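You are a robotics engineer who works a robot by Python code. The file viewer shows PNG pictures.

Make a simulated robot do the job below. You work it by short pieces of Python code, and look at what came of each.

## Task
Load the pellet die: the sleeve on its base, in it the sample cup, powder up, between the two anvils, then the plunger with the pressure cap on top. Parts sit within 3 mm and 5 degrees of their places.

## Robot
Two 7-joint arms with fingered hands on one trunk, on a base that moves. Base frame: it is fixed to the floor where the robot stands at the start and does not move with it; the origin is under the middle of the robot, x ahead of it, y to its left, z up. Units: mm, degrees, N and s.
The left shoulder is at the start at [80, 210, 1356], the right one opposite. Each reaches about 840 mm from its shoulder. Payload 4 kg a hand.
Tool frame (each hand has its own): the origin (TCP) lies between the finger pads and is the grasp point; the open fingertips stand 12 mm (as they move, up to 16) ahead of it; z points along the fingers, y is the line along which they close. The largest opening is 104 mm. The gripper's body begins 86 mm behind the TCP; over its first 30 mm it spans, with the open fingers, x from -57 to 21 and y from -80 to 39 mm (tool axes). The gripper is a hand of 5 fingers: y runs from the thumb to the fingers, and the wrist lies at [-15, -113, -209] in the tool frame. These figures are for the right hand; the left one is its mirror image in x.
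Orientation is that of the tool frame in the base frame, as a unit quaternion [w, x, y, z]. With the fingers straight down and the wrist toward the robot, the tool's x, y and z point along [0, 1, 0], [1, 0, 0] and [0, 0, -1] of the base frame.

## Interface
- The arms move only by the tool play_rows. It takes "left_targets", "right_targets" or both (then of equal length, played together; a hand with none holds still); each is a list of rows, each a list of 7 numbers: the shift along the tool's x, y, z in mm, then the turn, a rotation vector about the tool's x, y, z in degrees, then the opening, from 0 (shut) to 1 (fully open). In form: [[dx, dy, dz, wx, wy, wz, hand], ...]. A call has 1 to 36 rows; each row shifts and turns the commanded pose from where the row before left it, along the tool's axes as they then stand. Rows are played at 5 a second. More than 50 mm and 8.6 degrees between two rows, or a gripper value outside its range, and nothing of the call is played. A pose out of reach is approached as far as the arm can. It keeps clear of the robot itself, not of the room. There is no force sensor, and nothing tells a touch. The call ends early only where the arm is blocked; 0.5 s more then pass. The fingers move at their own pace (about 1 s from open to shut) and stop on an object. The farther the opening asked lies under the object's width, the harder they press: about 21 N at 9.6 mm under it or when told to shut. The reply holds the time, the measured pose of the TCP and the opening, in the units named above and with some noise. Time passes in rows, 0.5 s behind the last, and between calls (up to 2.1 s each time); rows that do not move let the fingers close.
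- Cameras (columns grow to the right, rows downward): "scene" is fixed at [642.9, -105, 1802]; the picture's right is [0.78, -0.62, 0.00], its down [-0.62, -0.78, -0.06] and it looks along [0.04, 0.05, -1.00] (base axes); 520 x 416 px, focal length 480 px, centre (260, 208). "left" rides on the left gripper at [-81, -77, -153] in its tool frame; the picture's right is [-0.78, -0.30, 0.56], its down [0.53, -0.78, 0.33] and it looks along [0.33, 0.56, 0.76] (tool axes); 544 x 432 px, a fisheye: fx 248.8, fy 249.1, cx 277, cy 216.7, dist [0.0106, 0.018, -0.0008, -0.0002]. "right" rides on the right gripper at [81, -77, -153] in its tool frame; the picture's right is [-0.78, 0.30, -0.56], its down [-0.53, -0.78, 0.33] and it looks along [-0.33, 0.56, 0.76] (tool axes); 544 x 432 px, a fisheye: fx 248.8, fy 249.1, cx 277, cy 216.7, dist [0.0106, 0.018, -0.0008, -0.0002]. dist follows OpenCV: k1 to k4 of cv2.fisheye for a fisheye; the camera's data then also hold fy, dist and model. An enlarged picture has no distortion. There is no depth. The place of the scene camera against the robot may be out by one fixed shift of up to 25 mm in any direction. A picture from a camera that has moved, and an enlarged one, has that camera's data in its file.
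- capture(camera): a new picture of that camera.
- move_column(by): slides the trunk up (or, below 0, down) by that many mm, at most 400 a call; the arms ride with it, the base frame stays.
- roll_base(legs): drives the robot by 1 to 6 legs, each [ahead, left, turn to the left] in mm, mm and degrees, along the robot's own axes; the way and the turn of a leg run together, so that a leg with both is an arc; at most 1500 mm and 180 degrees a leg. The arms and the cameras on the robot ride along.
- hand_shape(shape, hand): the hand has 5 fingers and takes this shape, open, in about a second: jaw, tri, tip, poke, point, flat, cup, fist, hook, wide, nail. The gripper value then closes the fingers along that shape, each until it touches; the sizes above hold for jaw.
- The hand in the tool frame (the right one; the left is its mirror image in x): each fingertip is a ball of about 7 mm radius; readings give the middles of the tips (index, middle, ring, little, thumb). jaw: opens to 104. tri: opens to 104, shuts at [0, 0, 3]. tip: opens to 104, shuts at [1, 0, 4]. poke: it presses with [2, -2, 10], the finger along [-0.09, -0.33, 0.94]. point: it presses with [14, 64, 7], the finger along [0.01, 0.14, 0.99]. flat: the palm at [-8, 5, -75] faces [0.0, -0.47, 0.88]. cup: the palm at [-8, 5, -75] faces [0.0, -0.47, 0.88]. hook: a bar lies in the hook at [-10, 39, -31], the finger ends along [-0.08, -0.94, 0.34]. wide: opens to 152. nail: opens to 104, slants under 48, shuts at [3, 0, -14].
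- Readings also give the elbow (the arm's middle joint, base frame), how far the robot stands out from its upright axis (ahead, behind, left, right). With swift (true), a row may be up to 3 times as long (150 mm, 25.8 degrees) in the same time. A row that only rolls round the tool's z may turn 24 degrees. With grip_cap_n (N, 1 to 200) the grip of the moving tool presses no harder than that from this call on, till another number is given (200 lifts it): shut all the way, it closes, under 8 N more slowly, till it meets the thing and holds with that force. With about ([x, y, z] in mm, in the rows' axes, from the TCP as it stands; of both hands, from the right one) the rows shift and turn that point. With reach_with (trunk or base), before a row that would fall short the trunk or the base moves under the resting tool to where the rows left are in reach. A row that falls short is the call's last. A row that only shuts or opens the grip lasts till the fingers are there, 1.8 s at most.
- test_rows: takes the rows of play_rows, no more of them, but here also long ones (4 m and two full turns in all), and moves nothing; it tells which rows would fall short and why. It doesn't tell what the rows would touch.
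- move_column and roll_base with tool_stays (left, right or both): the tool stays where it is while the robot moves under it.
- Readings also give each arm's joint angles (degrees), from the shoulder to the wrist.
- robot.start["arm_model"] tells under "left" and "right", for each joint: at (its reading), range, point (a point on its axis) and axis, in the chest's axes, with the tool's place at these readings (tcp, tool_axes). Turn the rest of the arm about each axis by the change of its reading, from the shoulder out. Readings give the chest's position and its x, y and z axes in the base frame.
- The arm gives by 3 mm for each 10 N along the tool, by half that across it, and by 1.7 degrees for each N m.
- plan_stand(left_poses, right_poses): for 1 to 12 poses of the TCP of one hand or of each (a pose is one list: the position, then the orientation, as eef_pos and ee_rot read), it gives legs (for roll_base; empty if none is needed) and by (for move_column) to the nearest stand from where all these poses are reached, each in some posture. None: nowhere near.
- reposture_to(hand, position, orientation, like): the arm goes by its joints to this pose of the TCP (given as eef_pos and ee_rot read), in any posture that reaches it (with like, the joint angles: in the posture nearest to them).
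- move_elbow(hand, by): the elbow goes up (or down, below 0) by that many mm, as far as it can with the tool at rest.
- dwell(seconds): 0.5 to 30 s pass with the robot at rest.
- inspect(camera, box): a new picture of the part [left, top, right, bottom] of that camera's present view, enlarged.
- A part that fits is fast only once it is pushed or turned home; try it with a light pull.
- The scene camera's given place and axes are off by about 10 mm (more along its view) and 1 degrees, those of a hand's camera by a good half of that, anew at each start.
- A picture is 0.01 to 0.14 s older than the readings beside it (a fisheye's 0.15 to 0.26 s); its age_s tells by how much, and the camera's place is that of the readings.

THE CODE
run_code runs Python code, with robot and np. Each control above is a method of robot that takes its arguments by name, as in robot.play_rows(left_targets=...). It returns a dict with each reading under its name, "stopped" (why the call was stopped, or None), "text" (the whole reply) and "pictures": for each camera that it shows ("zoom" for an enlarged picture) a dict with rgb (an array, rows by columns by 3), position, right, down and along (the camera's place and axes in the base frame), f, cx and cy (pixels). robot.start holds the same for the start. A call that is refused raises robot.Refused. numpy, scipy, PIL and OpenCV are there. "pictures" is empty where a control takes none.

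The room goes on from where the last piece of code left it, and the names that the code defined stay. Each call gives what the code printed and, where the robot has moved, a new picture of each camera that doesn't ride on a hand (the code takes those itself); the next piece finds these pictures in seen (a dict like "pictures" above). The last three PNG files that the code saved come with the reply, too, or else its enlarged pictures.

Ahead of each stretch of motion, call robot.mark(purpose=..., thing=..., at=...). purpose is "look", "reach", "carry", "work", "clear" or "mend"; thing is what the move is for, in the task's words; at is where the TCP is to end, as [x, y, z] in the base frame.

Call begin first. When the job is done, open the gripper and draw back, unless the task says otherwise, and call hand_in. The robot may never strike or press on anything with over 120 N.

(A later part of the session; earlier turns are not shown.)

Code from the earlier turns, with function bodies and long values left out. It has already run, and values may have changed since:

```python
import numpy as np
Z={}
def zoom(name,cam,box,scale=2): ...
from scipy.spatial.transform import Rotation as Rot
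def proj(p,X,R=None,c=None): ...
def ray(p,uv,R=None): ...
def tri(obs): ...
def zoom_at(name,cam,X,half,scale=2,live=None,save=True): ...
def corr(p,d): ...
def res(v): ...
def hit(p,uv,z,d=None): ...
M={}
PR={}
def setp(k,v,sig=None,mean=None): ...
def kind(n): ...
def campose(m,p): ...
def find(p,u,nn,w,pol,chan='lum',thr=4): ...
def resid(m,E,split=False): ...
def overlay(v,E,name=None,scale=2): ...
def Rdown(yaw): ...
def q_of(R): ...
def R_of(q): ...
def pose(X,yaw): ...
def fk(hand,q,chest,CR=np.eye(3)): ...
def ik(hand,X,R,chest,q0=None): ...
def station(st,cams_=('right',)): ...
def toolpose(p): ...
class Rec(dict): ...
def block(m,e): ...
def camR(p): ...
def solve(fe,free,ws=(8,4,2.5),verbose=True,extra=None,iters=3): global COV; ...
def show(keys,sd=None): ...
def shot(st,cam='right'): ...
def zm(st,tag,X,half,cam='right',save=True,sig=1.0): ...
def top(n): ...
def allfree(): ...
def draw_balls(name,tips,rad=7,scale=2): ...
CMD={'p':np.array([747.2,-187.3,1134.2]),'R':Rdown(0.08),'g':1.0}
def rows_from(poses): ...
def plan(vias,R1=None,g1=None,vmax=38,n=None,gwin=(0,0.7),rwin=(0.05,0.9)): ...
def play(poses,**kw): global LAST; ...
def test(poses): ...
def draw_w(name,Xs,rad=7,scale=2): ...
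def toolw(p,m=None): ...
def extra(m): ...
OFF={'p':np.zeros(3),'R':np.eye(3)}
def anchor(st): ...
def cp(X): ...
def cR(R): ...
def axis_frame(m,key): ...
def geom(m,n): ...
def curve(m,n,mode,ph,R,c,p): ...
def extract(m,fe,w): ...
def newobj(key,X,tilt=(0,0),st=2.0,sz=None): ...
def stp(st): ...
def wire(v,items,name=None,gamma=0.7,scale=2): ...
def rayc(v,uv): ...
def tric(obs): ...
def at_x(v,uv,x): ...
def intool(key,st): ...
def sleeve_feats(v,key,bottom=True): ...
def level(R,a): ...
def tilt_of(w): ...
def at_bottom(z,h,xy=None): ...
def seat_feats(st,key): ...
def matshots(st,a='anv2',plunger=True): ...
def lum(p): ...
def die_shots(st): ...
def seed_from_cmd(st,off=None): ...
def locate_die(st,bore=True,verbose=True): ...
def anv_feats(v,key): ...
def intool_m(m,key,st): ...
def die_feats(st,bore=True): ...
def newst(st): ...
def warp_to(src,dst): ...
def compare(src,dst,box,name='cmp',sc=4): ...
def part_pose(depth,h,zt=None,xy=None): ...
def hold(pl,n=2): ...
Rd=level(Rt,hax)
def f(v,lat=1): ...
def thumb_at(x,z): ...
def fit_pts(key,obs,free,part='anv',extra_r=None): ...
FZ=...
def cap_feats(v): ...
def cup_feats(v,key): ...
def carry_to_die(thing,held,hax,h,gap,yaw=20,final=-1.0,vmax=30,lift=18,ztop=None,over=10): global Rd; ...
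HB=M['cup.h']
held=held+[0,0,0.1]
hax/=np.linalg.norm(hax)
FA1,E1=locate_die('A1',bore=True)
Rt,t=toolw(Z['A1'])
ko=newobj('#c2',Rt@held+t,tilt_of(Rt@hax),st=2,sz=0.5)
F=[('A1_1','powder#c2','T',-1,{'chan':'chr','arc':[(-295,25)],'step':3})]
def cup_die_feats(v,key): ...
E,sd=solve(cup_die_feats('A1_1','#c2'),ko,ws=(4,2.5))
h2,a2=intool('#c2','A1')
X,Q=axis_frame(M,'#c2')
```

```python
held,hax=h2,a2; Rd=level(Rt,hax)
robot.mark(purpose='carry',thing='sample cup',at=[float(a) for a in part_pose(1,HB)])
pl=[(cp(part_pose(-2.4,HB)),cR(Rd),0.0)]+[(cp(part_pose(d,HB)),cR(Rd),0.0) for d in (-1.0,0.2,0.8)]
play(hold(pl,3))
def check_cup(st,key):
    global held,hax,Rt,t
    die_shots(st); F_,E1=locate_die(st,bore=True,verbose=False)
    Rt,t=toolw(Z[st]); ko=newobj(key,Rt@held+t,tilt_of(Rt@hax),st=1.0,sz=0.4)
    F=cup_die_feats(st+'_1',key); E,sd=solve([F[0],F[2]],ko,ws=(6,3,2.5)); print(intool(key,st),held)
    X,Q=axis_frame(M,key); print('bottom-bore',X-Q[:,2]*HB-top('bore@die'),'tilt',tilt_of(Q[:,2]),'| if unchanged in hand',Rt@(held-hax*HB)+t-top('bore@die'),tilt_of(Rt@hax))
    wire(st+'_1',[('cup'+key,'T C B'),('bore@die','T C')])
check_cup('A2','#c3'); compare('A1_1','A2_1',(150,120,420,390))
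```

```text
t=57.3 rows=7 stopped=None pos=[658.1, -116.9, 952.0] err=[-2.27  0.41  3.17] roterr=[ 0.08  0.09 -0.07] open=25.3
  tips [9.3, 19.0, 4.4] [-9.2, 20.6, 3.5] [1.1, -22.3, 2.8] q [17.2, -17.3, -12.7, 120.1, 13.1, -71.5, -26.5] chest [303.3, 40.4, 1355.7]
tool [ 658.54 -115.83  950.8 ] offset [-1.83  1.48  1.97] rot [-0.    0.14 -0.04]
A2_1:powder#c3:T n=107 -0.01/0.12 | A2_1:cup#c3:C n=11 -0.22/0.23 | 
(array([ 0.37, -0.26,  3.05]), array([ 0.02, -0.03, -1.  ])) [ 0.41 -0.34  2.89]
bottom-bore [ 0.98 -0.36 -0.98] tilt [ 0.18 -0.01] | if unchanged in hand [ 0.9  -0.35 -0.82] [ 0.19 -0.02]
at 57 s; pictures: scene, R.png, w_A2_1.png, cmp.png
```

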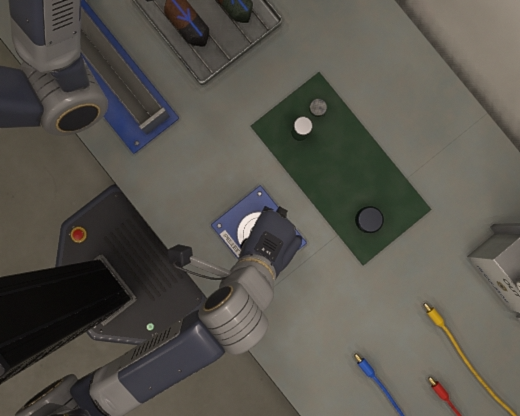

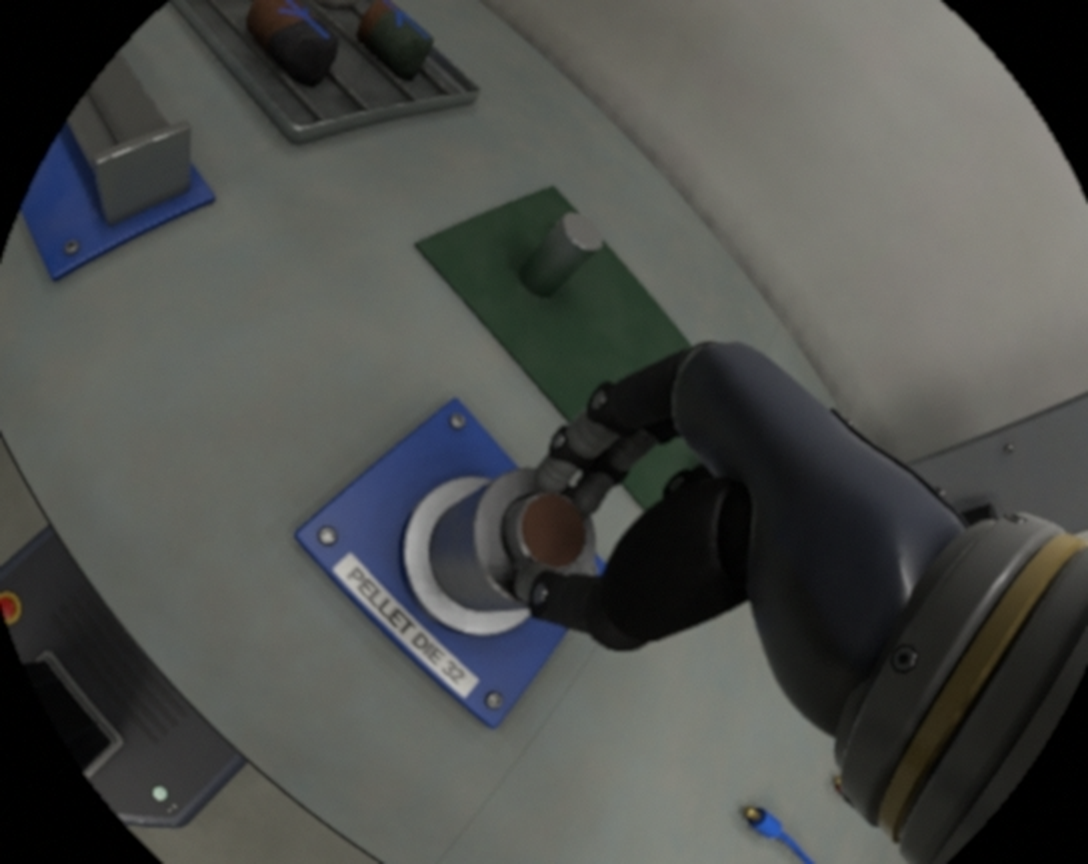

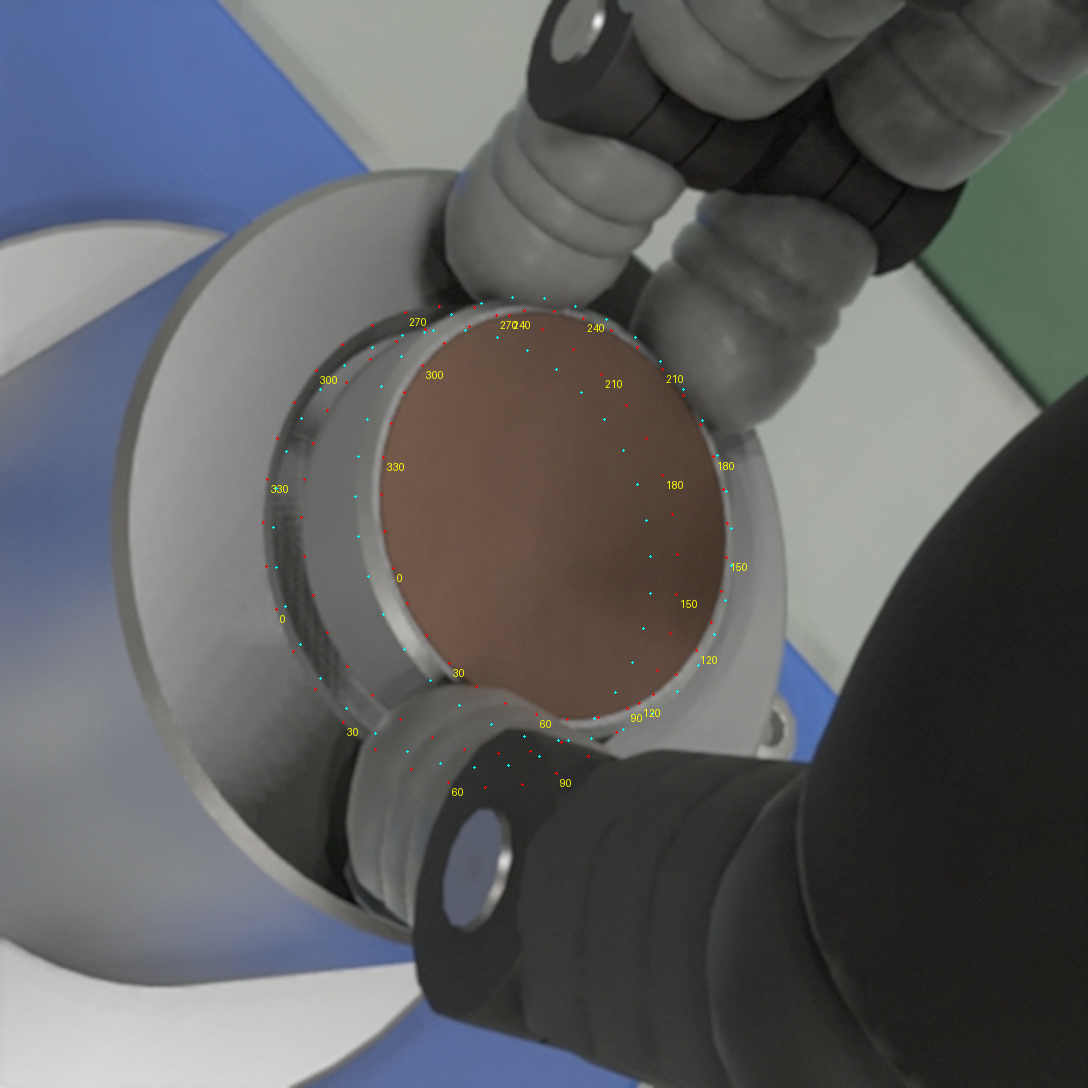

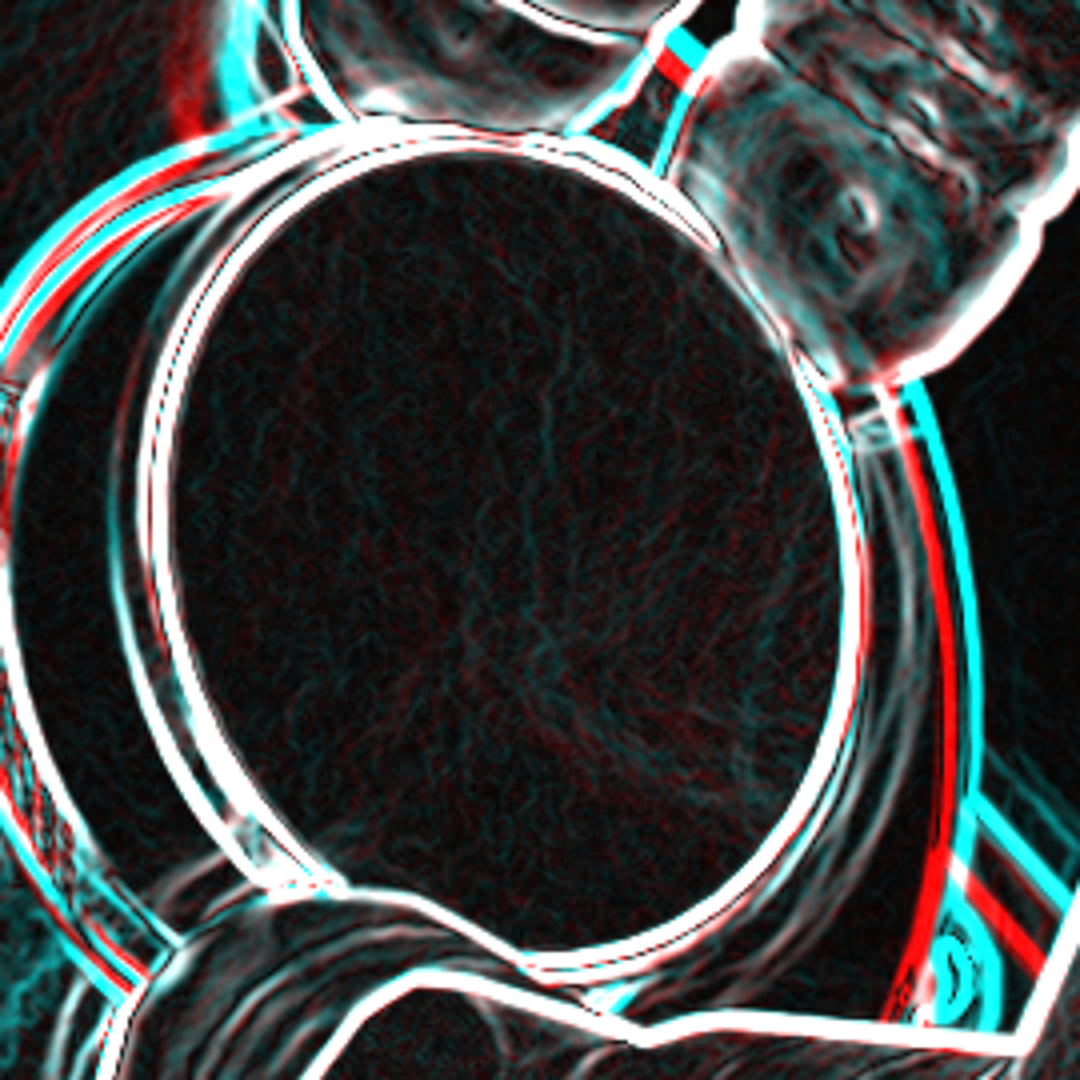

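```python
pl=[(CMD['p']+[-0.8,0.3,-0.2],CMD['R'].copy(),0.0),(CMD['p']+[-0.8,0.3,-1.0],CMD['R'].copy(),0.0)]
play(hold(pl,3))
check_cup('A3','#c4')
```

```text
t=58.9 rows=5 stopped=None pos=[657.7, -117.1, 951.6] err=[-1.87 -0.09  3.77] roterr=[ 0.27 -0.04  0.09] open=25.3
  tips [9.3, 19.0, 4.4] [-9.2, 20.6, 3.5] [1.1, -22.3, 2.8] q [17.3, -17.6, -12.5, 120.1, 13.3, -71.2, -26.8] chest [303.2, 40.5, 1355.8]
tool [ 657.82 -115.95  950.72] offset [-1.75  1.06  2.9 ] rot [ 0.    0.02 -0.07]
A3_1:powder#c4:T n=107 -0.00/0.13 | A3_1:cup#c4:C n=11 -0.21/0.21 | 
(array([ 0.37, -0.28,  2.99]), array([ 0.02, -0.03, -1.  ])) [ 0.41 -0.34  2.89]
bottom-bore [ 0.28 -0.49 -1.  ] tilt [ 0.16 -0.2 ] | if unchanged in hand [ 0.21 -0.47 -0.9 ] [ 0.2  -0.15]
at 59 s; pictures: scene, R.png, w_A3_1.png
```

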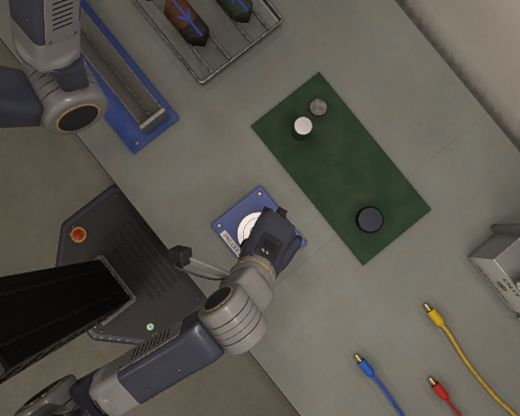

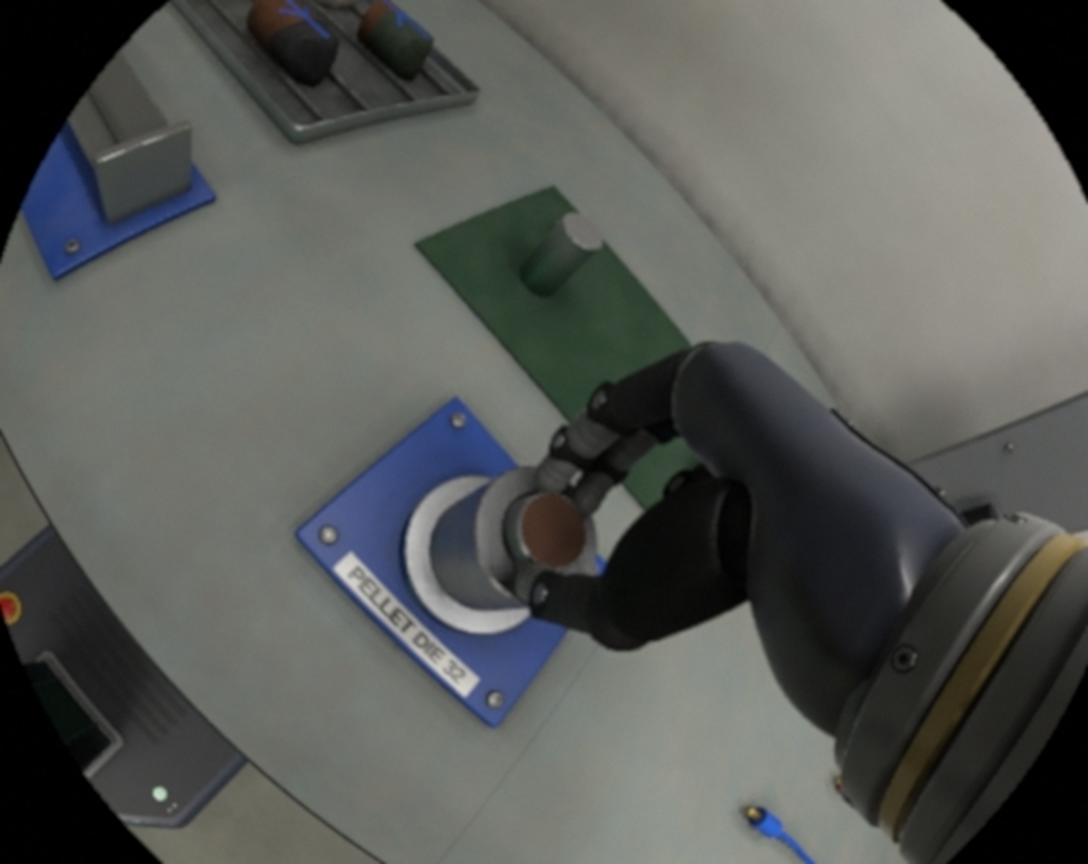

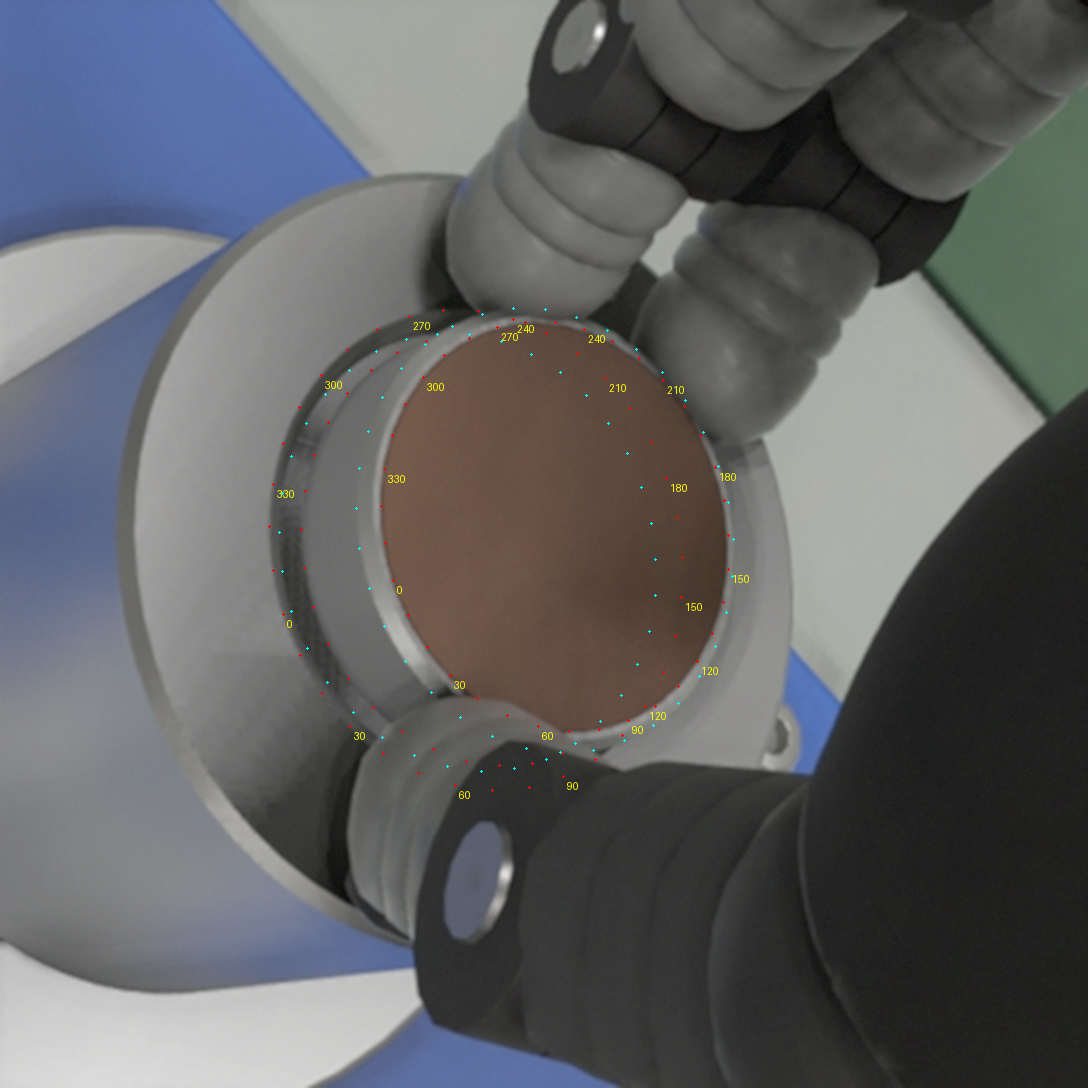

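```python
pl=[(CMD['p']+[-0.1,0.5,-0.6],CMD['R'].copy(),0.0),(CMD['p']+[-0.1,0.5,-1.6],CMD['R'].copy(),0.0)]
play(hold(pl,2))
check_cup('A4','#c5'); compare('A3_1','A4_1',(150,120,420,390))
```

```text
t=59.8 rows=4 stopped=None pos=[658.6, -116.8, 950.3] err=[-0.87 -0.29  4.07] roterr=[ 0.13 -0.23 -0.  ] open=25.3
  tips [9.3, 19.0, 4.4] [-9.2, 20.6, 3.5] [0.4, -23.1, 2.2] q [17.2, -17.6, -12.6, 120.0, 13.2, -70.9, -26.7] chest [302.2, 40.7, 1355.1]
tool [ 658.29 -115.56  950.36] offset [-1.18  0.94  4.13] rot [ 0.05 -0.21 -0.1 ]
A4_1:powder#c5:T n=105 0.01/0.13 | A4_1:cup#c5:C n=11 -0.19/0.21 | 
(array([ 0.15, -0.55,  2.94]), array([ 0.02, -0.04, -1.  ])) [ 0.41 -0.34  2.89]
bottom-bore [ 0.72 -0.31 -1.31] tilt [ 0.61 -0.82] | if unchanged in hand [ 0.74 -0.07 -1.26] [ 0.25 -0.38]
at 60 s; pictures: scene, R.png, w_A4_1.png, cmp.png
```

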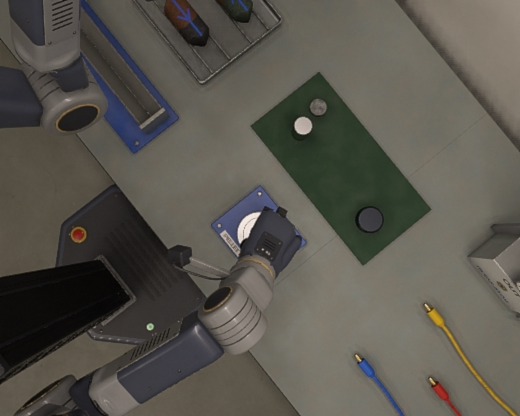

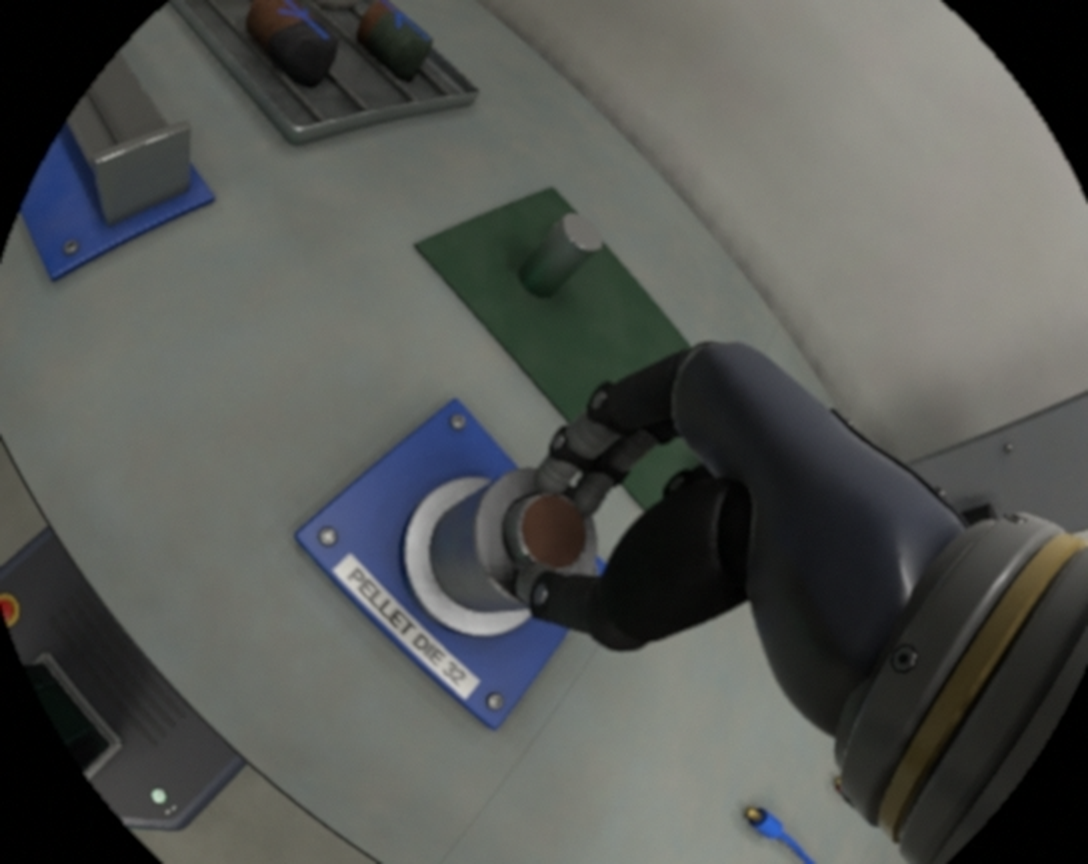

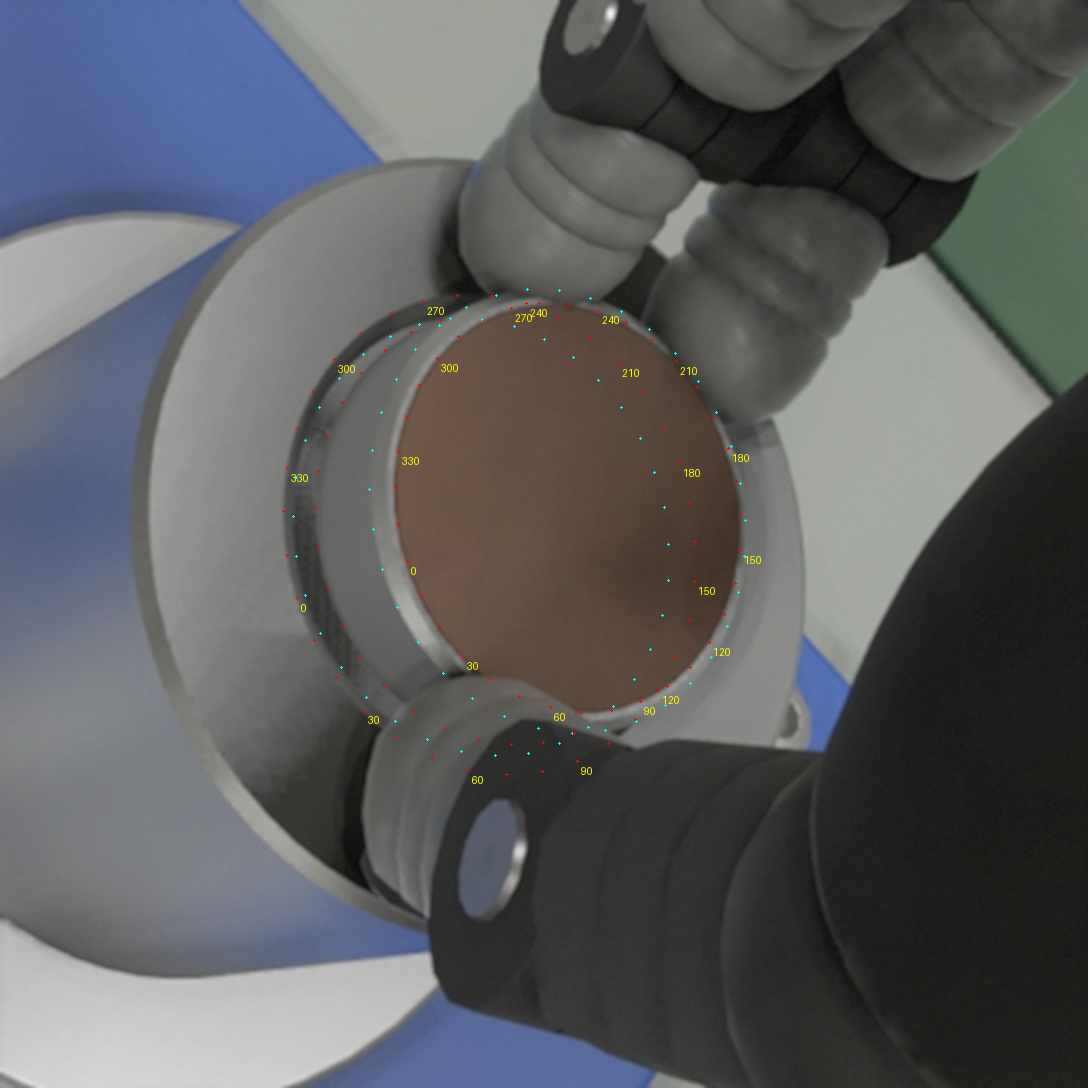

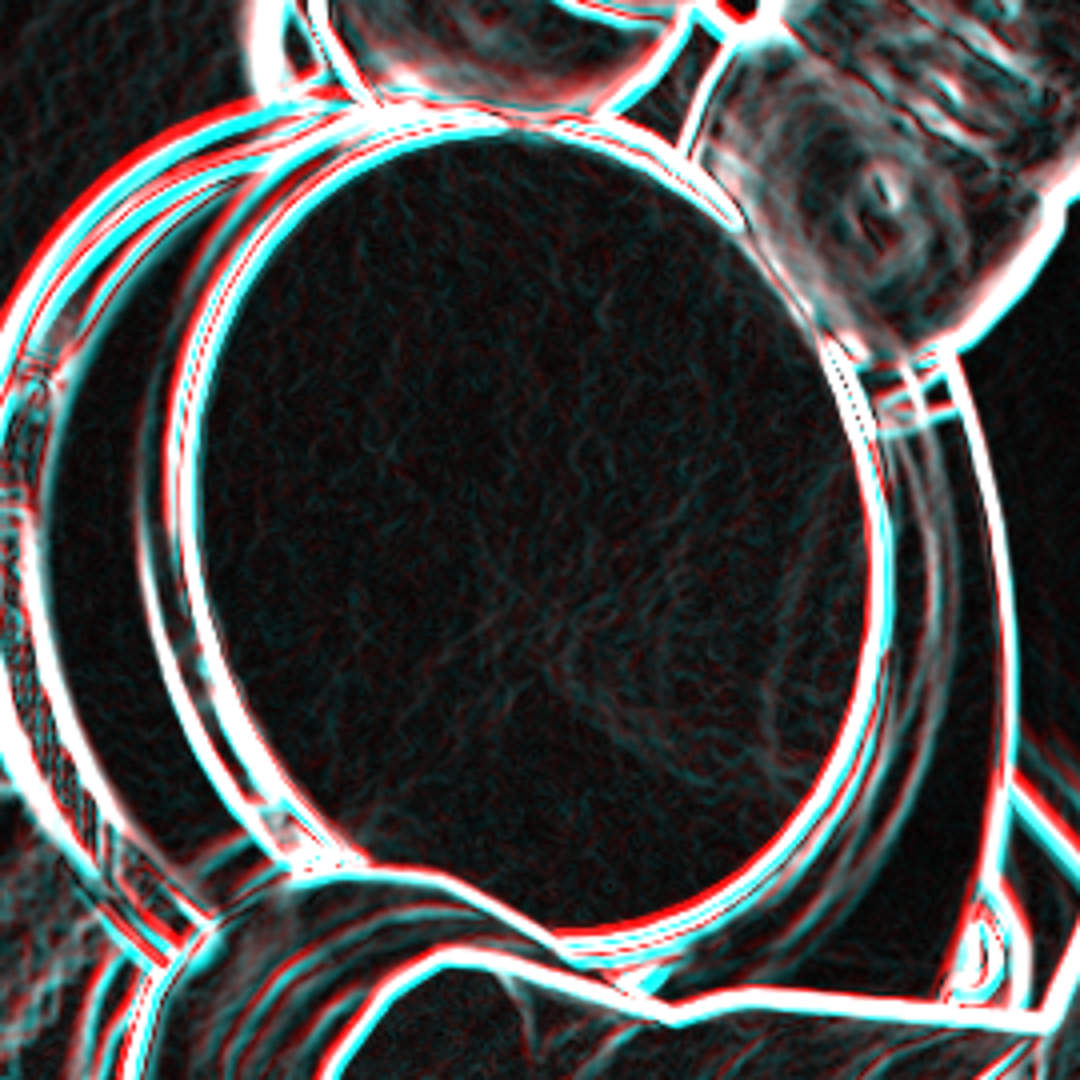

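```python
pl=[(CMD['p']+[-0.35,0.25,2.2],CMD['R'].copy(),0.0)]
play(hold(pl,3))
held,hax=intool('#c5','A4')
check_cup('A5','#c6')
```

```text
t=60.7 rows=4 stopped=None pos=[658.7, -115.3, 950.6] err=[-0.42  0.96  2.17] roterr=[-0.05 -0.09  0.09] open=25.2
  tips [9.3, 19.0, 4.4] [-9.2, 20.6, 3.5] [0.0, -22.9, 2.6] q [17.2, -17.7, -12.7, 120.3, 13.0, -71.1, -26.5] chest [302.7, 40.6, 1355.0]
tool [ 657.57 -115.52  950.72] offset [-1.55  0.74  2.3 ] rot [-0.1  -0.03 -0.05]
A5_1:powder#c6:T n=106 -0.00/0.12 | A5_1:cup#c6:C n=11 -0.26/0.26 | 
(array([ 0.12, -0.23,  3.04]), array([ 0.01, -0.03, -1.  ])) [ 0.15 -0.55  2.94]
bottom-bore [ 0.15 -0.23 -1.05] tilt [ 0.45 -0.08] | if unchanged in hand [-0.05 -0.31 -0.94] [ 0.46 -0.64]
at 61 s; pictures: scene, R.png, w_A5_1.png
```

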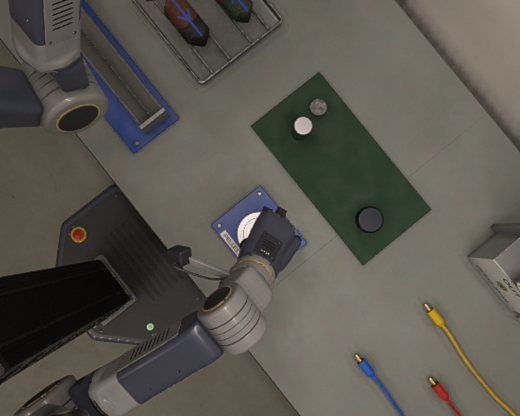

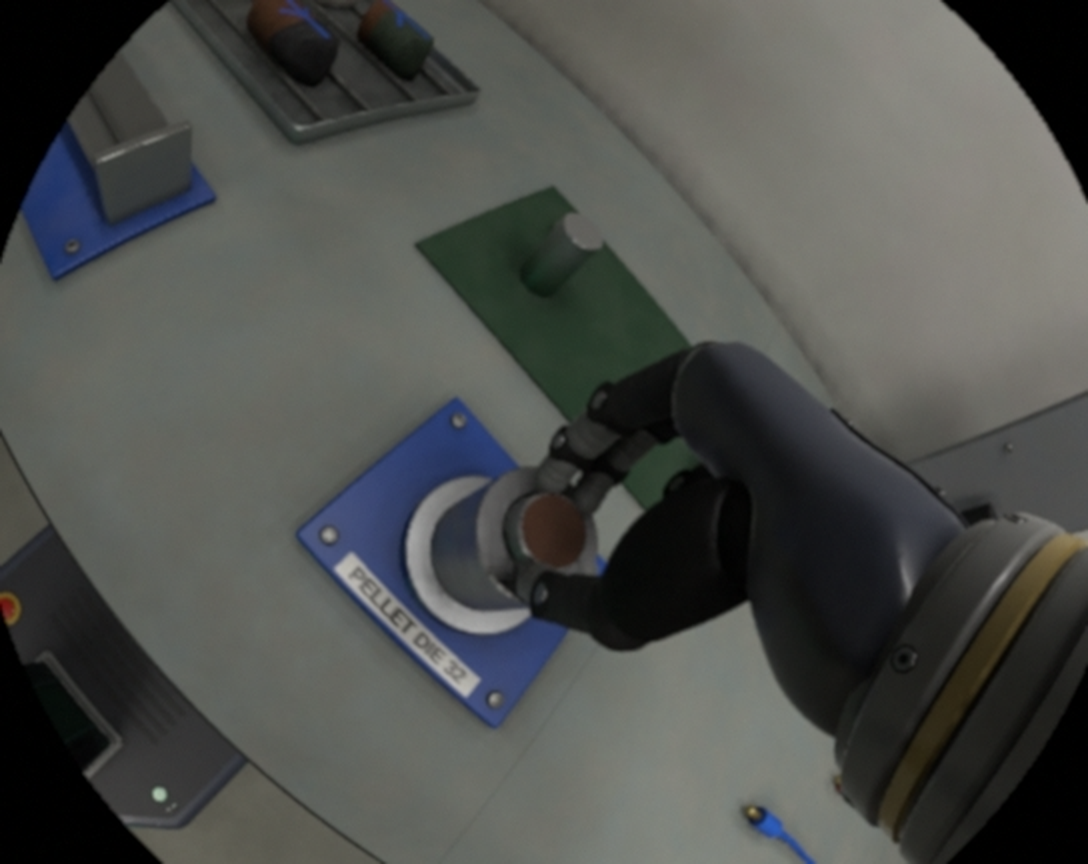

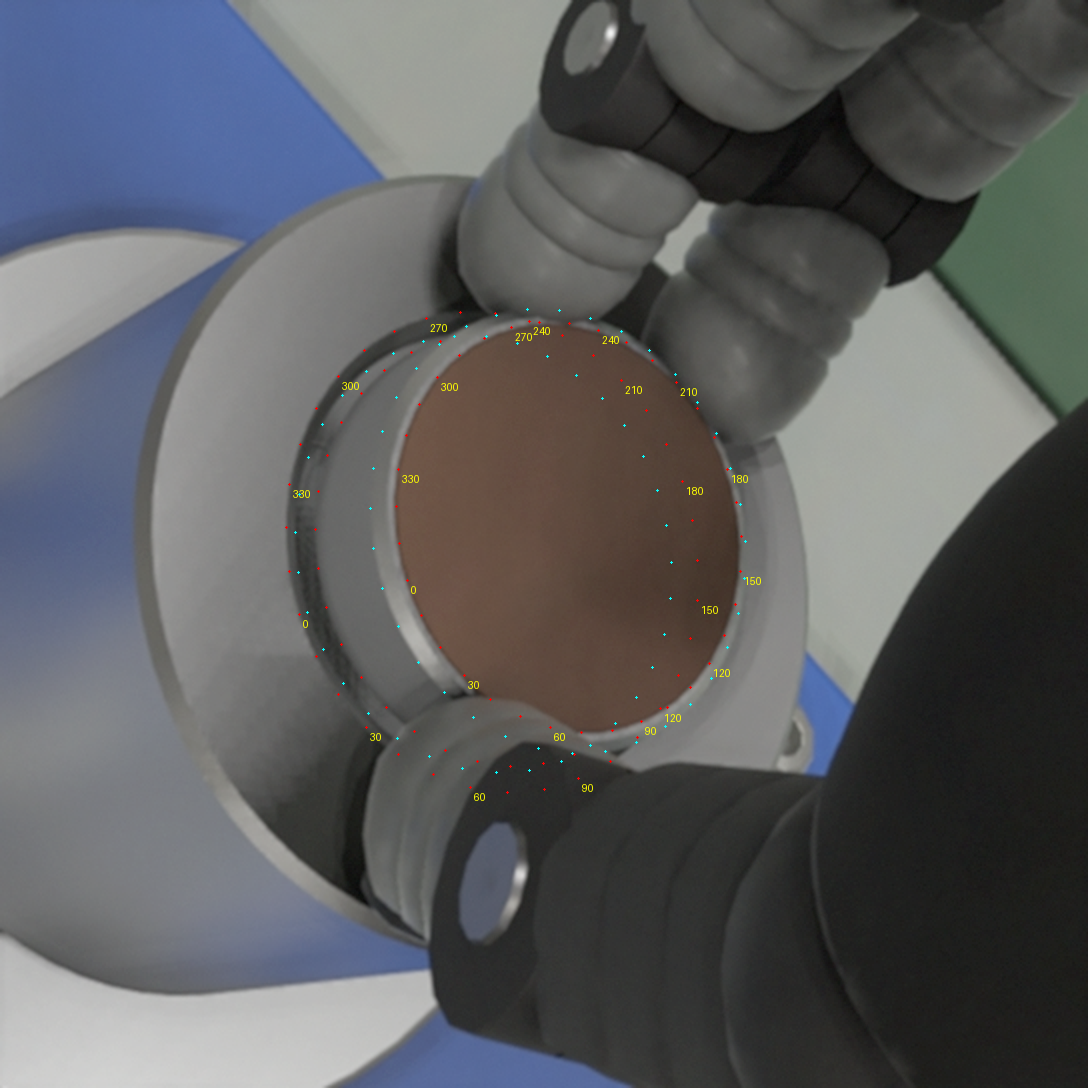

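```python
robot.mark(purpose='clear',thing='sample cup',at=[float(a) for a in t])
held,hax=intool('#c6','A5')
play([(CMD['p'].copy(),CMD['R'].copy(),0.0)]*2,grip_cap_n=1)
check_cup('A6','#c7'); compare('A5_1','A6_1',(150,120,420,390))
```

```text
t=61.6 rows=2 stopped=None pos=[658.6, -115.1, 950.6] err=[-0.52  1.16  2.17] roterr=[ 0.11 -0.07  0.19] open=25.4
  tips [9.3, 19.0, 4.4] [-9.2, 20.6, 3.5] [0.2, -22.8, 2.7] q [17.2, -17.7, -12.7, 120.3, 13.0, -71.1, -26.5] chest [302.6, 40.7, 1355.1]
tool [ 657.21 -115.15  950.65] offset [-1.91  1.11  2.22] rot [-0.1   0.01 -0.03]
A6_1:powder#c7:T n=107 0.06/0.12 | A6_1:cup#c7:C n=11 -0.36/0.37 | 
(array([-0.07, -0.36,  2.9 ]), array([-0.01, -0.02, -1.  ])) [ 0.12 -0.23  3.04]
bottom-bore [-0.37  0.13 -0.99] tilt [1.55 0.47] | if unchanged in hand [-0.22  0.14 -1.13] [ 0.45 -0.03]
at 62 s; pictures: scene, R.png, w_A6_1.png, cmp.png
```

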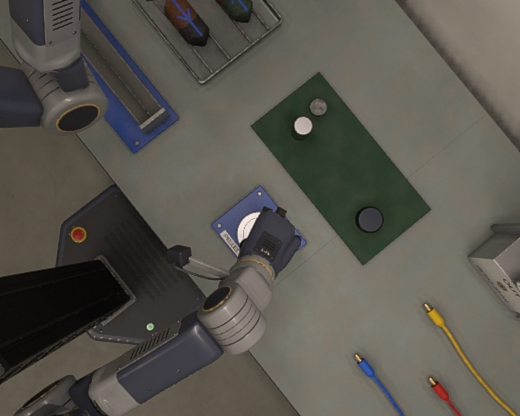

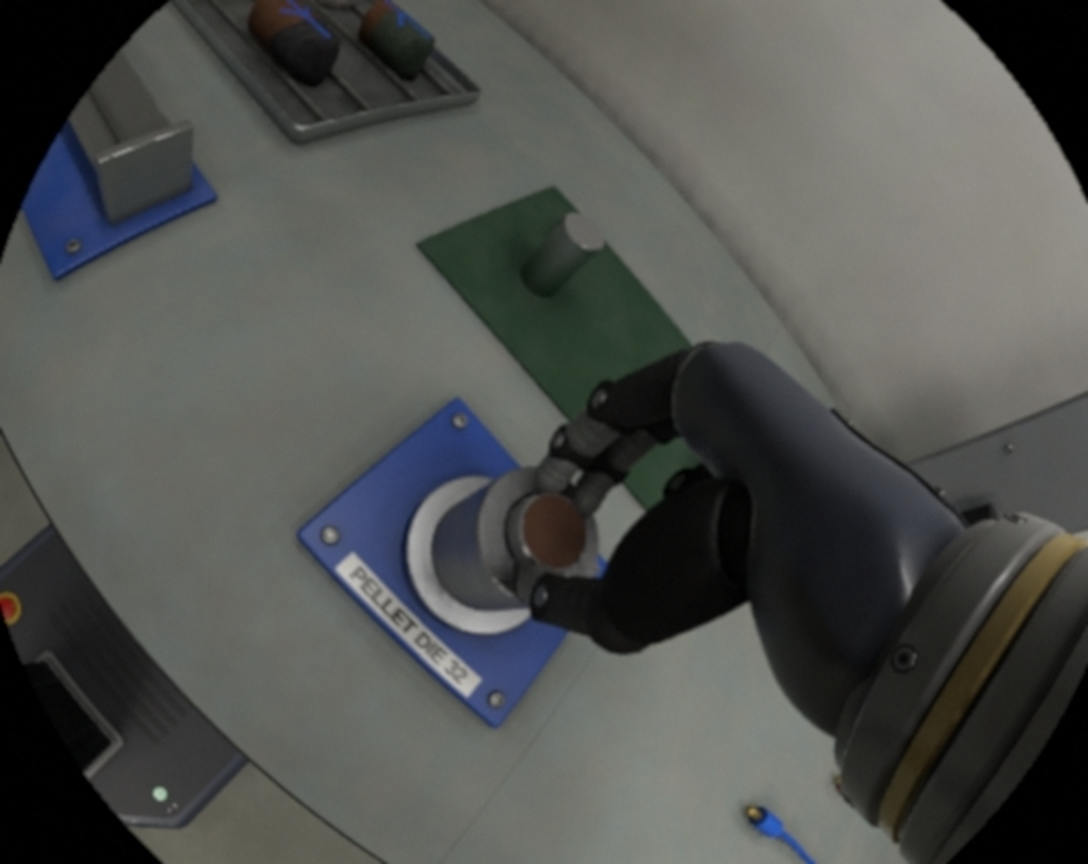

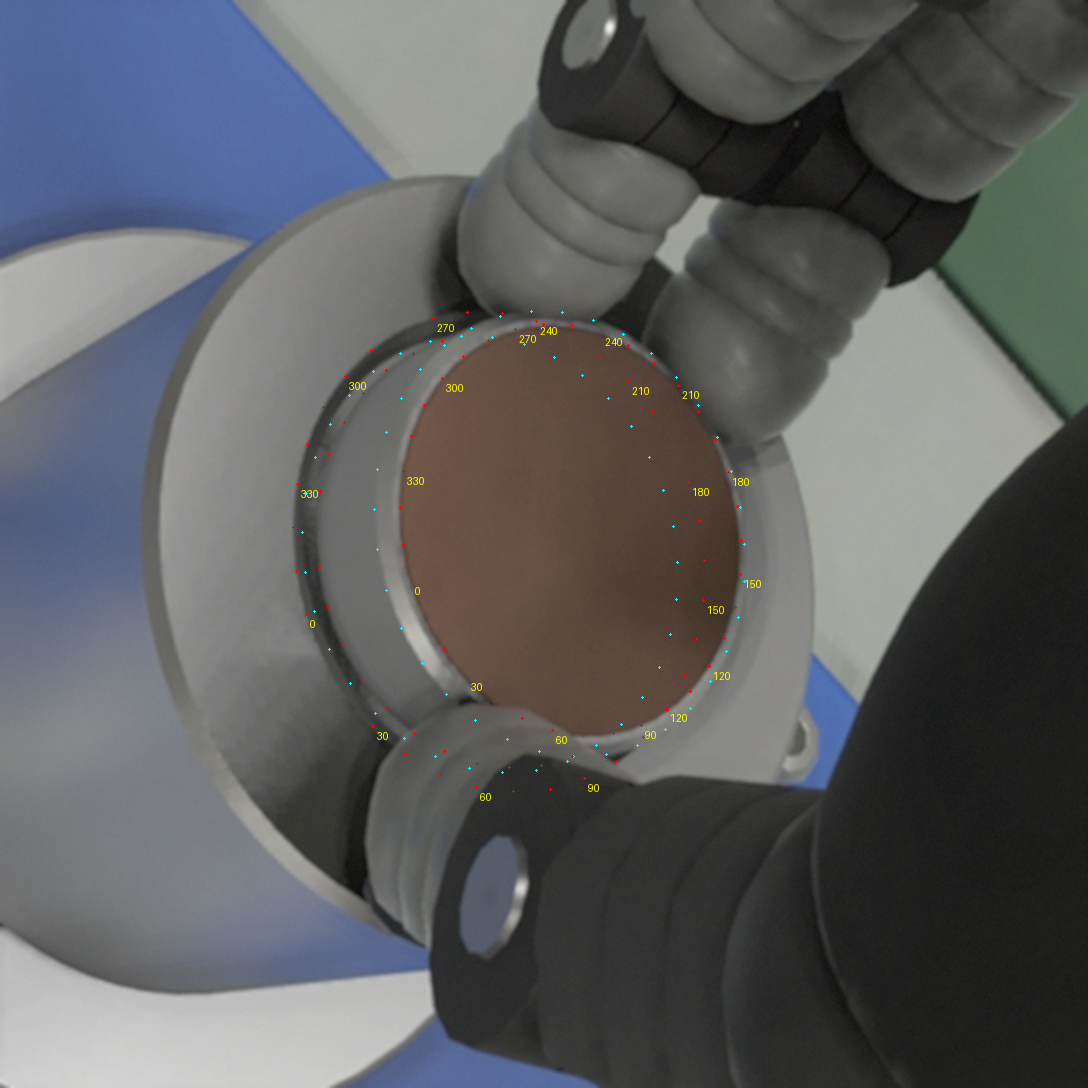

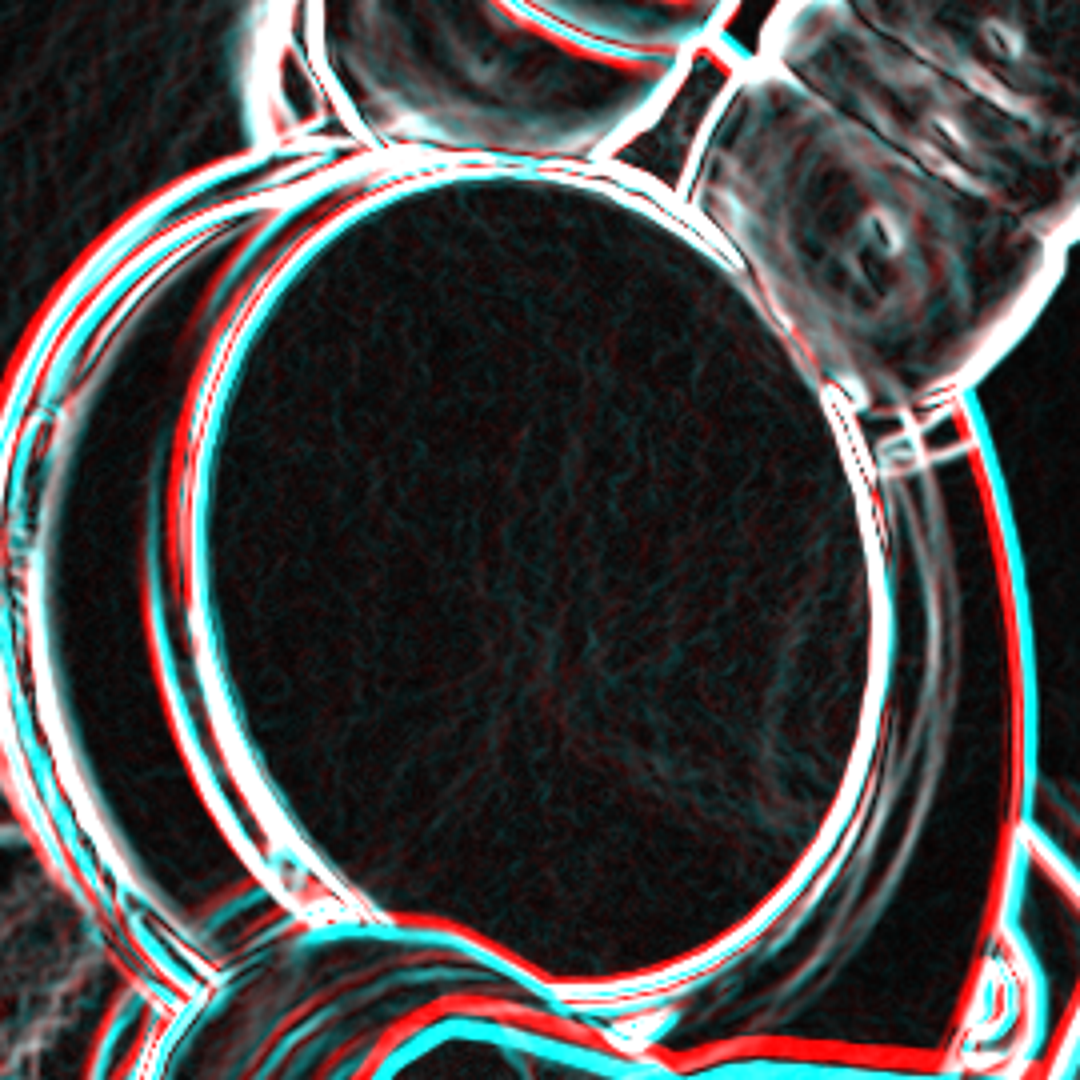

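```python
play([(CMD['p'].copy(),CMD['R'].copy(),0.42)]*2)
die_shots('A7'); F_,E1=locate_die('A7',bore=True,verbose=False)
zm('A7','3',top('bore@die')+[0,0,2],32,sig=2,save=False); wire('A7_3',[('bore@die','T C')])
```

```text
t=63.0 rows=2 stopped=None pos=[658.6, -115.8, 949.7] err=[-0.52  0.46  1.27] roterr=[-0.08  0.06  0.1 ] open=44.1
  tips [8.9, 29.0, 3.7] [-8.4, 31.1, 4.7] [-0.3, -30.0, 3.2] q [17.2, -17.7, -12.7, 120.1, 13.0, -71.1, -26.5] chest [303.3, 40.7, 1355.0]
tool [ 657.18 -115.14  949.51] offset [-1.94  1.11  1.08] rot [-0.02  0.16 -0.02]
at 63 s; pictures: scene, R.png, w_A7_3.png
```

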